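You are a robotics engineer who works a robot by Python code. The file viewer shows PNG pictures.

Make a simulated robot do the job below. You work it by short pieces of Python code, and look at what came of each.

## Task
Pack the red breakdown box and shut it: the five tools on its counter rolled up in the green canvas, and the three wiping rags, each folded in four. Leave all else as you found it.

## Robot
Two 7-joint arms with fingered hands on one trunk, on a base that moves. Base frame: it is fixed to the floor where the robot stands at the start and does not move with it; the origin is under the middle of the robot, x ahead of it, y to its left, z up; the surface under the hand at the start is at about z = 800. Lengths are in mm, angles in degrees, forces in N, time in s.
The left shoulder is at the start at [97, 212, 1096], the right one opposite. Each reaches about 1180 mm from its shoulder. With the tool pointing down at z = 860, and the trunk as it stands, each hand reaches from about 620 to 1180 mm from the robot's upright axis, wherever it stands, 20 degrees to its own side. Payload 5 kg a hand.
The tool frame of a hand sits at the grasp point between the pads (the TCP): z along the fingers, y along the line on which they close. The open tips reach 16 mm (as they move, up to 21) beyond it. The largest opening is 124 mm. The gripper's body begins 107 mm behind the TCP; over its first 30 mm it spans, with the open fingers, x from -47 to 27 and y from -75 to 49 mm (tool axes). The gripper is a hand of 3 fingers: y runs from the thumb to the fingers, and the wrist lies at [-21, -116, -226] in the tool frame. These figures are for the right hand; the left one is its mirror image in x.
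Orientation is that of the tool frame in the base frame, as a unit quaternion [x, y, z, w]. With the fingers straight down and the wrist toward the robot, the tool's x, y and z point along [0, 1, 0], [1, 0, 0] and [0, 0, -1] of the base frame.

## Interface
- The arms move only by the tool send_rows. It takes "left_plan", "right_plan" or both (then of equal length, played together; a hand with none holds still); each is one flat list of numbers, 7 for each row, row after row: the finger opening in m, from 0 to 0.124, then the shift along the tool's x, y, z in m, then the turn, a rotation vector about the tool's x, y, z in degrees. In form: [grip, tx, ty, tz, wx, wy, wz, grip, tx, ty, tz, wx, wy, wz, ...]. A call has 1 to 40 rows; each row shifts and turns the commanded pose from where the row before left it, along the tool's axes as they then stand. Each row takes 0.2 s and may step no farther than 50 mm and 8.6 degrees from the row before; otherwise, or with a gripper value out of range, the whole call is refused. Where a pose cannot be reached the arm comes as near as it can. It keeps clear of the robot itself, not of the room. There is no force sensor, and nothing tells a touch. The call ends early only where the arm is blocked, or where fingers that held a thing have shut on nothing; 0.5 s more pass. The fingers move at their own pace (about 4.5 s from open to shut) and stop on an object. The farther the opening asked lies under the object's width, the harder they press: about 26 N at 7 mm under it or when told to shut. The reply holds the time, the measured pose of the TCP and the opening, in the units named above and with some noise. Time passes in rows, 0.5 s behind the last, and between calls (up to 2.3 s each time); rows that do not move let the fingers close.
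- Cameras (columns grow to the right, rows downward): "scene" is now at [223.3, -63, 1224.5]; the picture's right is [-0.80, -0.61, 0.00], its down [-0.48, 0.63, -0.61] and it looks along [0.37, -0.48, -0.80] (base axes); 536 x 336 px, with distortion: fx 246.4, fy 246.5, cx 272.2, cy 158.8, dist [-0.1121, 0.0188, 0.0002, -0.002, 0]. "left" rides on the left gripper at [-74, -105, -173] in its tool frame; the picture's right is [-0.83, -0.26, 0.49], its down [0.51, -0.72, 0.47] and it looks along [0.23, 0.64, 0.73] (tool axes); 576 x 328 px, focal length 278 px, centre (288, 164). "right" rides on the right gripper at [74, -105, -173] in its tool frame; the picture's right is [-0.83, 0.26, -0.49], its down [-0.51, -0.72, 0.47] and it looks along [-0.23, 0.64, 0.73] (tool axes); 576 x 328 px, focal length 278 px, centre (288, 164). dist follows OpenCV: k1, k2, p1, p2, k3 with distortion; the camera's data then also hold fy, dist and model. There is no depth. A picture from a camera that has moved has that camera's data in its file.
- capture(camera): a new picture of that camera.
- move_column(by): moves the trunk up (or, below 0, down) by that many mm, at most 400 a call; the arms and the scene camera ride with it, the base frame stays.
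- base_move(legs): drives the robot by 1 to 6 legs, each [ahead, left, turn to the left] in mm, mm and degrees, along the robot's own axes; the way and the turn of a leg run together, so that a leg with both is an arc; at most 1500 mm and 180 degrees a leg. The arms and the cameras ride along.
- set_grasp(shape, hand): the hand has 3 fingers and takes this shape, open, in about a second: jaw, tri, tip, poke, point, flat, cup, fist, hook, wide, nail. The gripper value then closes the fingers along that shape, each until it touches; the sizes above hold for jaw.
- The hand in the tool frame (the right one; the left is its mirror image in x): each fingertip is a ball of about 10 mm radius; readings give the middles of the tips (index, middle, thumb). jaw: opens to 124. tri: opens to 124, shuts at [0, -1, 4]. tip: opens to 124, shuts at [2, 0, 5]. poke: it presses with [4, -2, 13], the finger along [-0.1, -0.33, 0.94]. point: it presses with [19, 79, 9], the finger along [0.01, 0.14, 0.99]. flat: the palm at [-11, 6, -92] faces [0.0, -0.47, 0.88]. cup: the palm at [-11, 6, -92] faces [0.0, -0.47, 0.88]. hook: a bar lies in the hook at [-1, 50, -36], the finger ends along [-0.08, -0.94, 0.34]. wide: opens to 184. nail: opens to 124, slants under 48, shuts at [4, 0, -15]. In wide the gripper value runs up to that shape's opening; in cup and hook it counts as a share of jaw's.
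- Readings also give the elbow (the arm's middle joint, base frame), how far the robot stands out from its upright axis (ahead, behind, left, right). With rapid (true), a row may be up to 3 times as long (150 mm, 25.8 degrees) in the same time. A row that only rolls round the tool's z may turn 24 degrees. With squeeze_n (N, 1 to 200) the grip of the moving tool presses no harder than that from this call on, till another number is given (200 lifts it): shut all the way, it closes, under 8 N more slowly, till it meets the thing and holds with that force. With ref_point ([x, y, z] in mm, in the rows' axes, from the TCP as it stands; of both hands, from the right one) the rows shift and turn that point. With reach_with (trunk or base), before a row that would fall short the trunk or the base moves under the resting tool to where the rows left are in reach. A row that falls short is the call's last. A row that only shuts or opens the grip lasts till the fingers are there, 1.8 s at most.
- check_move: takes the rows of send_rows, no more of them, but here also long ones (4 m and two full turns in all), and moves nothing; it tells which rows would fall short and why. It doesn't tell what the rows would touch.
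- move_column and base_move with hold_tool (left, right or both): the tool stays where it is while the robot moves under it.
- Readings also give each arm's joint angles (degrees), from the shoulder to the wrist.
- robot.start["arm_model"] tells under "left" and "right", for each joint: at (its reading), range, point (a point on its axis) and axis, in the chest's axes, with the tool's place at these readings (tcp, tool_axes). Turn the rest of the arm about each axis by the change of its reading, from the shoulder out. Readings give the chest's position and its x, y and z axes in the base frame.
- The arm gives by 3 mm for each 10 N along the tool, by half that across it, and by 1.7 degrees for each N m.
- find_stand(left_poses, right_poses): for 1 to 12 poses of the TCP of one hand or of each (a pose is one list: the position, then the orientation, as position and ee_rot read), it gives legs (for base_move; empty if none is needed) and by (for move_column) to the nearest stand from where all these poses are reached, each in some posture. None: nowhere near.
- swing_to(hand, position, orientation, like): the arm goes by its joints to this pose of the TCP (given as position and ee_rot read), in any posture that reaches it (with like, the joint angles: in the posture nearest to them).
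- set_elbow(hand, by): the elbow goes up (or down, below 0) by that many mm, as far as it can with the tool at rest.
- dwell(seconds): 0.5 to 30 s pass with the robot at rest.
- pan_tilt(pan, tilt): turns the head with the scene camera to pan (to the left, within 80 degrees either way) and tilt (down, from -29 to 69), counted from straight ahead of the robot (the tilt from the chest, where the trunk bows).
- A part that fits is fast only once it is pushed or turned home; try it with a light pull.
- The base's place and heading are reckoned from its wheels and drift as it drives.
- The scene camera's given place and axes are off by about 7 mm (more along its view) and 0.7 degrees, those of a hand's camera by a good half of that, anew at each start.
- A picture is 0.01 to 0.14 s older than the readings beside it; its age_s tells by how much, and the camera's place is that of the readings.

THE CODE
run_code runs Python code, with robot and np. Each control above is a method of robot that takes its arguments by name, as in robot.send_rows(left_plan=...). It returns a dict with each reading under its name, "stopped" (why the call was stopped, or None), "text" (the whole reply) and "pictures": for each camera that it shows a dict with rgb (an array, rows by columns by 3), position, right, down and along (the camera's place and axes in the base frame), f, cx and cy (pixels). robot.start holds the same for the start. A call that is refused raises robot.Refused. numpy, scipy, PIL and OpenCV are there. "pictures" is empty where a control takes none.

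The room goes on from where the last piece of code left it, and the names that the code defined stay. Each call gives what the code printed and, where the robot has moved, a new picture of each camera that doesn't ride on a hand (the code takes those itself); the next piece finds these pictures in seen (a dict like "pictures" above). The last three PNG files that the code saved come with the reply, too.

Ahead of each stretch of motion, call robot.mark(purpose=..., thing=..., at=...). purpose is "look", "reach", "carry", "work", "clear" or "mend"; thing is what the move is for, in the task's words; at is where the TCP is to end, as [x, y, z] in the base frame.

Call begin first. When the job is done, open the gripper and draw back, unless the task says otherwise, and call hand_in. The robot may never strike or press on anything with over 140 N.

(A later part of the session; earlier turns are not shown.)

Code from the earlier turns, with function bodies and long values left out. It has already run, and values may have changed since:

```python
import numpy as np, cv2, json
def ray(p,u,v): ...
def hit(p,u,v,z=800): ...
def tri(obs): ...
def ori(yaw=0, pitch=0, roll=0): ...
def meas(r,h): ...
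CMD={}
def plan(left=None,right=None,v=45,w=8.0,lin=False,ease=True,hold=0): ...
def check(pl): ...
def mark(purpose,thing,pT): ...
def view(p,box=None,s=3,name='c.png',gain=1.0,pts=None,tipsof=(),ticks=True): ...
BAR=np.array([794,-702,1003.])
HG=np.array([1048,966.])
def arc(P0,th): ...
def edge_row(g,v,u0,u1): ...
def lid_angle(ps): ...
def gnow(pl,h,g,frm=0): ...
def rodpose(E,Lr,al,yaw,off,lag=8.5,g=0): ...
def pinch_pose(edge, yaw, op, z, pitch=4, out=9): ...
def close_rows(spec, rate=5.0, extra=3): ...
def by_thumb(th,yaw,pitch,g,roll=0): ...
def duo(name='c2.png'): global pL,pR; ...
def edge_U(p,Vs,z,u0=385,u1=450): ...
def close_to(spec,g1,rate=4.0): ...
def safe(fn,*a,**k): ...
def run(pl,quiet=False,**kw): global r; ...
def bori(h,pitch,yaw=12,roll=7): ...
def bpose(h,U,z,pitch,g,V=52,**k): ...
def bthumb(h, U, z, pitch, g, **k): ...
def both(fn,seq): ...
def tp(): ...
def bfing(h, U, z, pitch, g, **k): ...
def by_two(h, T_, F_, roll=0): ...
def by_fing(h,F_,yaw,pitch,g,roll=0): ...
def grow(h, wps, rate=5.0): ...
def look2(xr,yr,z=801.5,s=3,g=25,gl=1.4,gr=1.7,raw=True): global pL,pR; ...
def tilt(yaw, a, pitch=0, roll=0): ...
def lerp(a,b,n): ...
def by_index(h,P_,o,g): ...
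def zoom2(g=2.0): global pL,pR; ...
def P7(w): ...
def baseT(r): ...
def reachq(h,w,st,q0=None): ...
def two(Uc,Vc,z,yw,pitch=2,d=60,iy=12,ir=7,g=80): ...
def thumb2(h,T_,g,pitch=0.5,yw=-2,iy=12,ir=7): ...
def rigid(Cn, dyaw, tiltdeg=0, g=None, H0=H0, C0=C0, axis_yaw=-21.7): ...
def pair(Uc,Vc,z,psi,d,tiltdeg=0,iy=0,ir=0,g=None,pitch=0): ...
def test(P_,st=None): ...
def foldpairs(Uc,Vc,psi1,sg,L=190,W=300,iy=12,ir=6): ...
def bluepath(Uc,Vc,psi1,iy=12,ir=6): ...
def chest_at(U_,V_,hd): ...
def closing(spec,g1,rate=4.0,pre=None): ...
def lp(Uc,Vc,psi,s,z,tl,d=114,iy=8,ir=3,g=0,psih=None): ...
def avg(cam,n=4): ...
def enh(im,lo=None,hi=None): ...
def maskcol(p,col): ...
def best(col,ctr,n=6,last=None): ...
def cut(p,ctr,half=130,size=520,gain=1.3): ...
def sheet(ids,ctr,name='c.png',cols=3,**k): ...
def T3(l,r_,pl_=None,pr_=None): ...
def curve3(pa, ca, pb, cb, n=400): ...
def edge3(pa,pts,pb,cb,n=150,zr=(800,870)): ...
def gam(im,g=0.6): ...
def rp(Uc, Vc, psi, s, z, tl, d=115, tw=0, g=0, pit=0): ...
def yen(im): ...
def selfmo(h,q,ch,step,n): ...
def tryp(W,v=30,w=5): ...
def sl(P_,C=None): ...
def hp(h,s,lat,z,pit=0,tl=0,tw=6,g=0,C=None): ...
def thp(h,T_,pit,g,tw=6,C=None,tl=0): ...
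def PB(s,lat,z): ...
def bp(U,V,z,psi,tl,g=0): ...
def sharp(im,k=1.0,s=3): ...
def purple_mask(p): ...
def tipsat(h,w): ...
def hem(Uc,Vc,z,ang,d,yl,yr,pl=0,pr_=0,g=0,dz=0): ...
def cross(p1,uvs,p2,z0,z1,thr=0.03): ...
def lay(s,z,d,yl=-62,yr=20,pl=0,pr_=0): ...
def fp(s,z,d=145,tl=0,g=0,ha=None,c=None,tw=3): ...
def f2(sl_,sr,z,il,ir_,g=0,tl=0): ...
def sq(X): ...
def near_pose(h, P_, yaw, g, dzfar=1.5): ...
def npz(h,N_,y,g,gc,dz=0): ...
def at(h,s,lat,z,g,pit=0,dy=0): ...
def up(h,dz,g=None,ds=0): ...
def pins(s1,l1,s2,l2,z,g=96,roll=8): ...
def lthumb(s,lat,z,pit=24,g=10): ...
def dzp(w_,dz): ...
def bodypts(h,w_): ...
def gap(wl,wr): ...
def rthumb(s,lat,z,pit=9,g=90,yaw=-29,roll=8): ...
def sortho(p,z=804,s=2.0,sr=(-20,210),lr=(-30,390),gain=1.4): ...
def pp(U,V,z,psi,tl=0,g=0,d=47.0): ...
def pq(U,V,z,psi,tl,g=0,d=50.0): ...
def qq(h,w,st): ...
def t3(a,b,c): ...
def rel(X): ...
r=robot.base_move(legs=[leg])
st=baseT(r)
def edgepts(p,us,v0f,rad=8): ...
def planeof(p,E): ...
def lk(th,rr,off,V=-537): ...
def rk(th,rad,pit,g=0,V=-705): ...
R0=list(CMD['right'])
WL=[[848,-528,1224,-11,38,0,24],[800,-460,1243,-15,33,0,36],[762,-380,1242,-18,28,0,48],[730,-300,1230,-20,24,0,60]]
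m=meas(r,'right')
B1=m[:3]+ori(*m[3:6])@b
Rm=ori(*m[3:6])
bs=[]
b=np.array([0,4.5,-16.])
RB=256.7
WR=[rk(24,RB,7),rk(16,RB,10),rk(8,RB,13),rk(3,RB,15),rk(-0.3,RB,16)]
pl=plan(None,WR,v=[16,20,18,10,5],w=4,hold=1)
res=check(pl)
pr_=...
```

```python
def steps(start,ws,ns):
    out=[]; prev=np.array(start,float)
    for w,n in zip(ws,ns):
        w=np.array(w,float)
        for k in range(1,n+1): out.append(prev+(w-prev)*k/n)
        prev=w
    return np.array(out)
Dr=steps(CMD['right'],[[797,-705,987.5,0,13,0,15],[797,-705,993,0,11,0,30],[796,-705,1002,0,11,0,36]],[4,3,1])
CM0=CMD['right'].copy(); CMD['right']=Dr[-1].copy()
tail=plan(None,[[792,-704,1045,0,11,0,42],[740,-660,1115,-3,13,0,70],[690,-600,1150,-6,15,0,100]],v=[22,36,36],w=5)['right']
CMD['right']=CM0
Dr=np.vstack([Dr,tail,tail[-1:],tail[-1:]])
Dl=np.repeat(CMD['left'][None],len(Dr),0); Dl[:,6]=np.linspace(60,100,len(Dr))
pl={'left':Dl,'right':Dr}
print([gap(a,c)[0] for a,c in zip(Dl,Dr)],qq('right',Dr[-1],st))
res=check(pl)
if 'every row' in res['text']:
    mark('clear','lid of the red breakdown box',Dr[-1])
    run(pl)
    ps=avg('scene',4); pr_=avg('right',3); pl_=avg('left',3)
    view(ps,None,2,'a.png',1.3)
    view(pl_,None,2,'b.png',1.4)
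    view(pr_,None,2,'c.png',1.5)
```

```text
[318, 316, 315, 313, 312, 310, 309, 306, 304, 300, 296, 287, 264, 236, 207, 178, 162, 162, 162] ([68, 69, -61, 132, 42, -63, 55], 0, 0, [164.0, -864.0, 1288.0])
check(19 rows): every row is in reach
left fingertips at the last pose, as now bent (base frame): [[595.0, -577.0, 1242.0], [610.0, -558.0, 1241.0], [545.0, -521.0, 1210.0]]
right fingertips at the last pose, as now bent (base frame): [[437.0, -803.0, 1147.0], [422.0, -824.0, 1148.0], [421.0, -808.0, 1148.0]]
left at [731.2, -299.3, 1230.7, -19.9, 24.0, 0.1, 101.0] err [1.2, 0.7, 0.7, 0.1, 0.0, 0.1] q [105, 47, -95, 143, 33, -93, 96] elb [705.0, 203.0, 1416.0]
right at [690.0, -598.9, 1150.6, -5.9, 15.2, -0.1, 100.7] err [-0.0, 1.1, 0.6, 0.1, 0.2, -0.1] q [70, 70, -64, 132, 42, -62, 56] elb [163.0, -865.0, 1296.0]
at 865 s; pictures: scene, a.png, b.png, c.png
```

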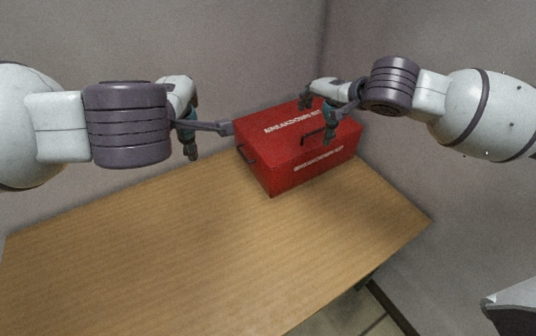

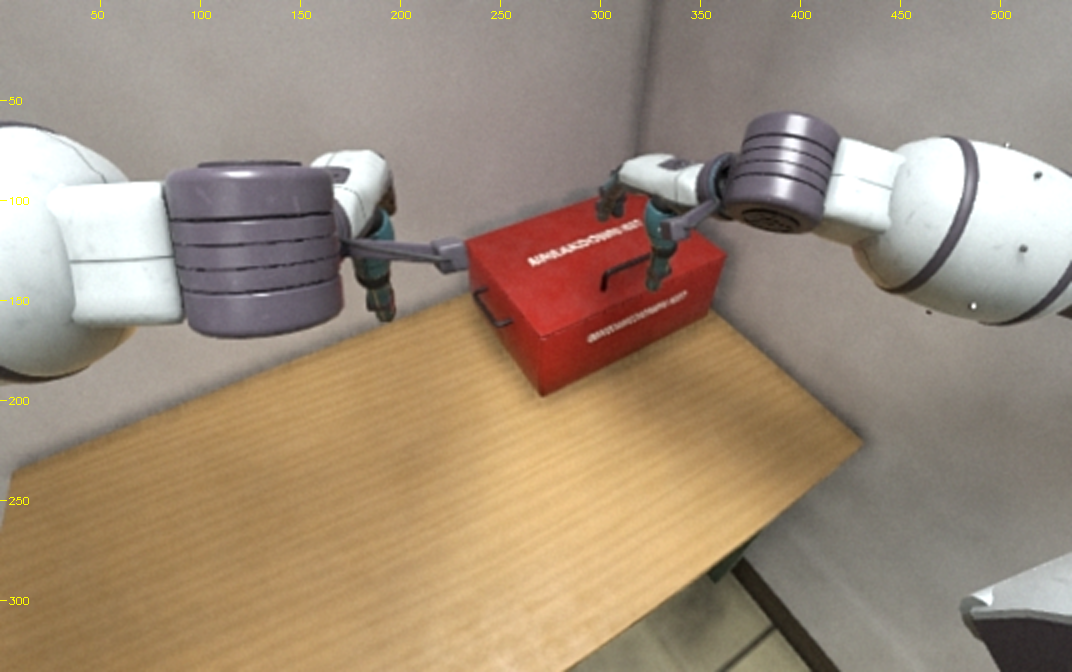

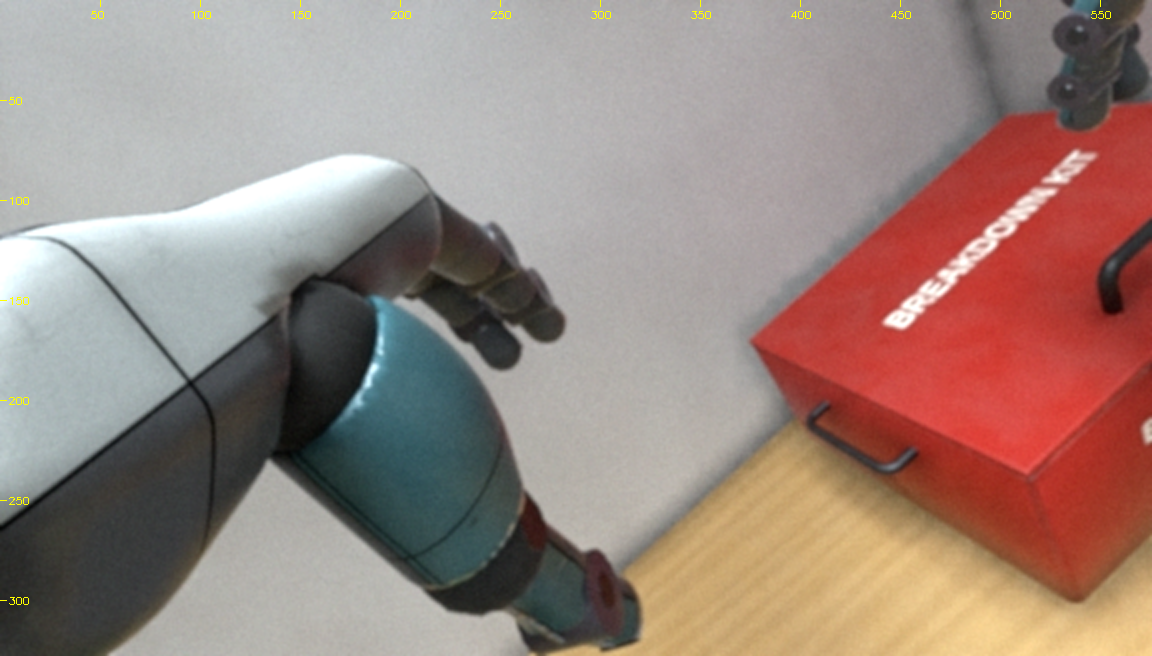

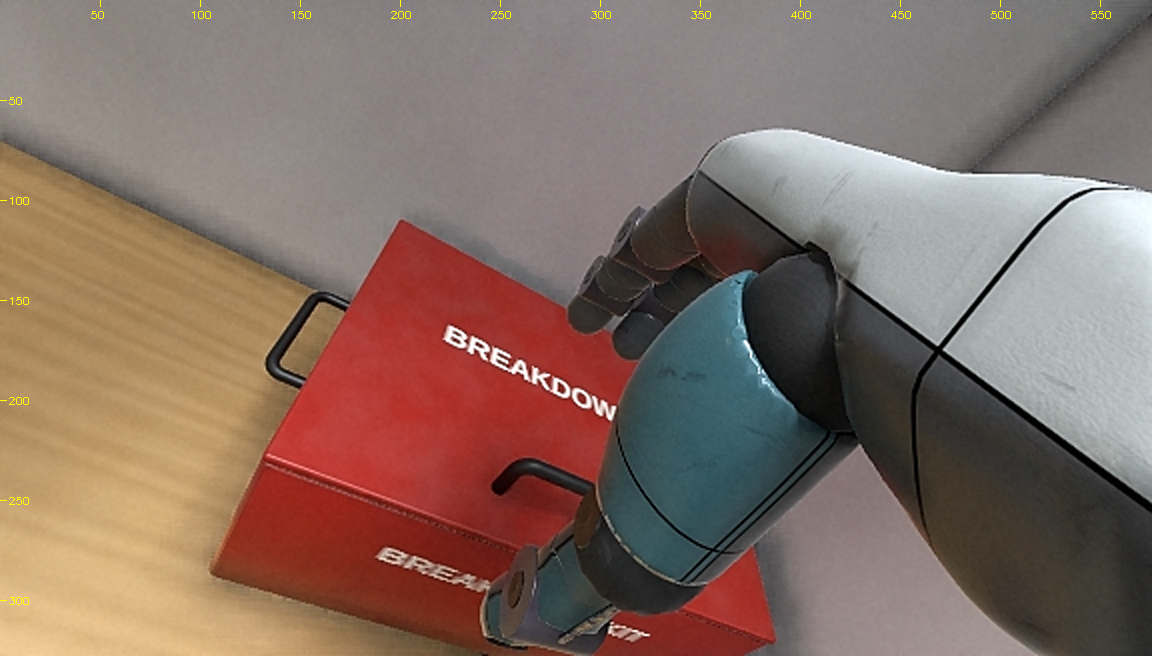

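```python
print('lid front-left',tri([(ps,271,167.5),(pr_,132.5,228.5)]))
print('lid back-left',tri([(pl_,376,171),(pr_,200.5,110)]))
print('foot front-left',hit(pr_,106,287,800).round(0),hit(ps,271,197.5,800).round(0))
print('lid front-right',hit(pr_,387,319,968).round(0))
```

```text
lid front-left (array([ 746.731242  , -501.6590203 ,  978.76536046]), [1.9, 1.9])
lid back-left (array([1032.09424146, -500.41455252,  975.7722577 ]), [3.0, 3.0])
foot front-left [ 752. -504.  800.] [ 763. -509.  800.]
lid front-right [ 756. -911.  968.]
at 865 s; pictures: none, as the robot has not moved
```

Request:
hand_in()

```text
Handed in.
```

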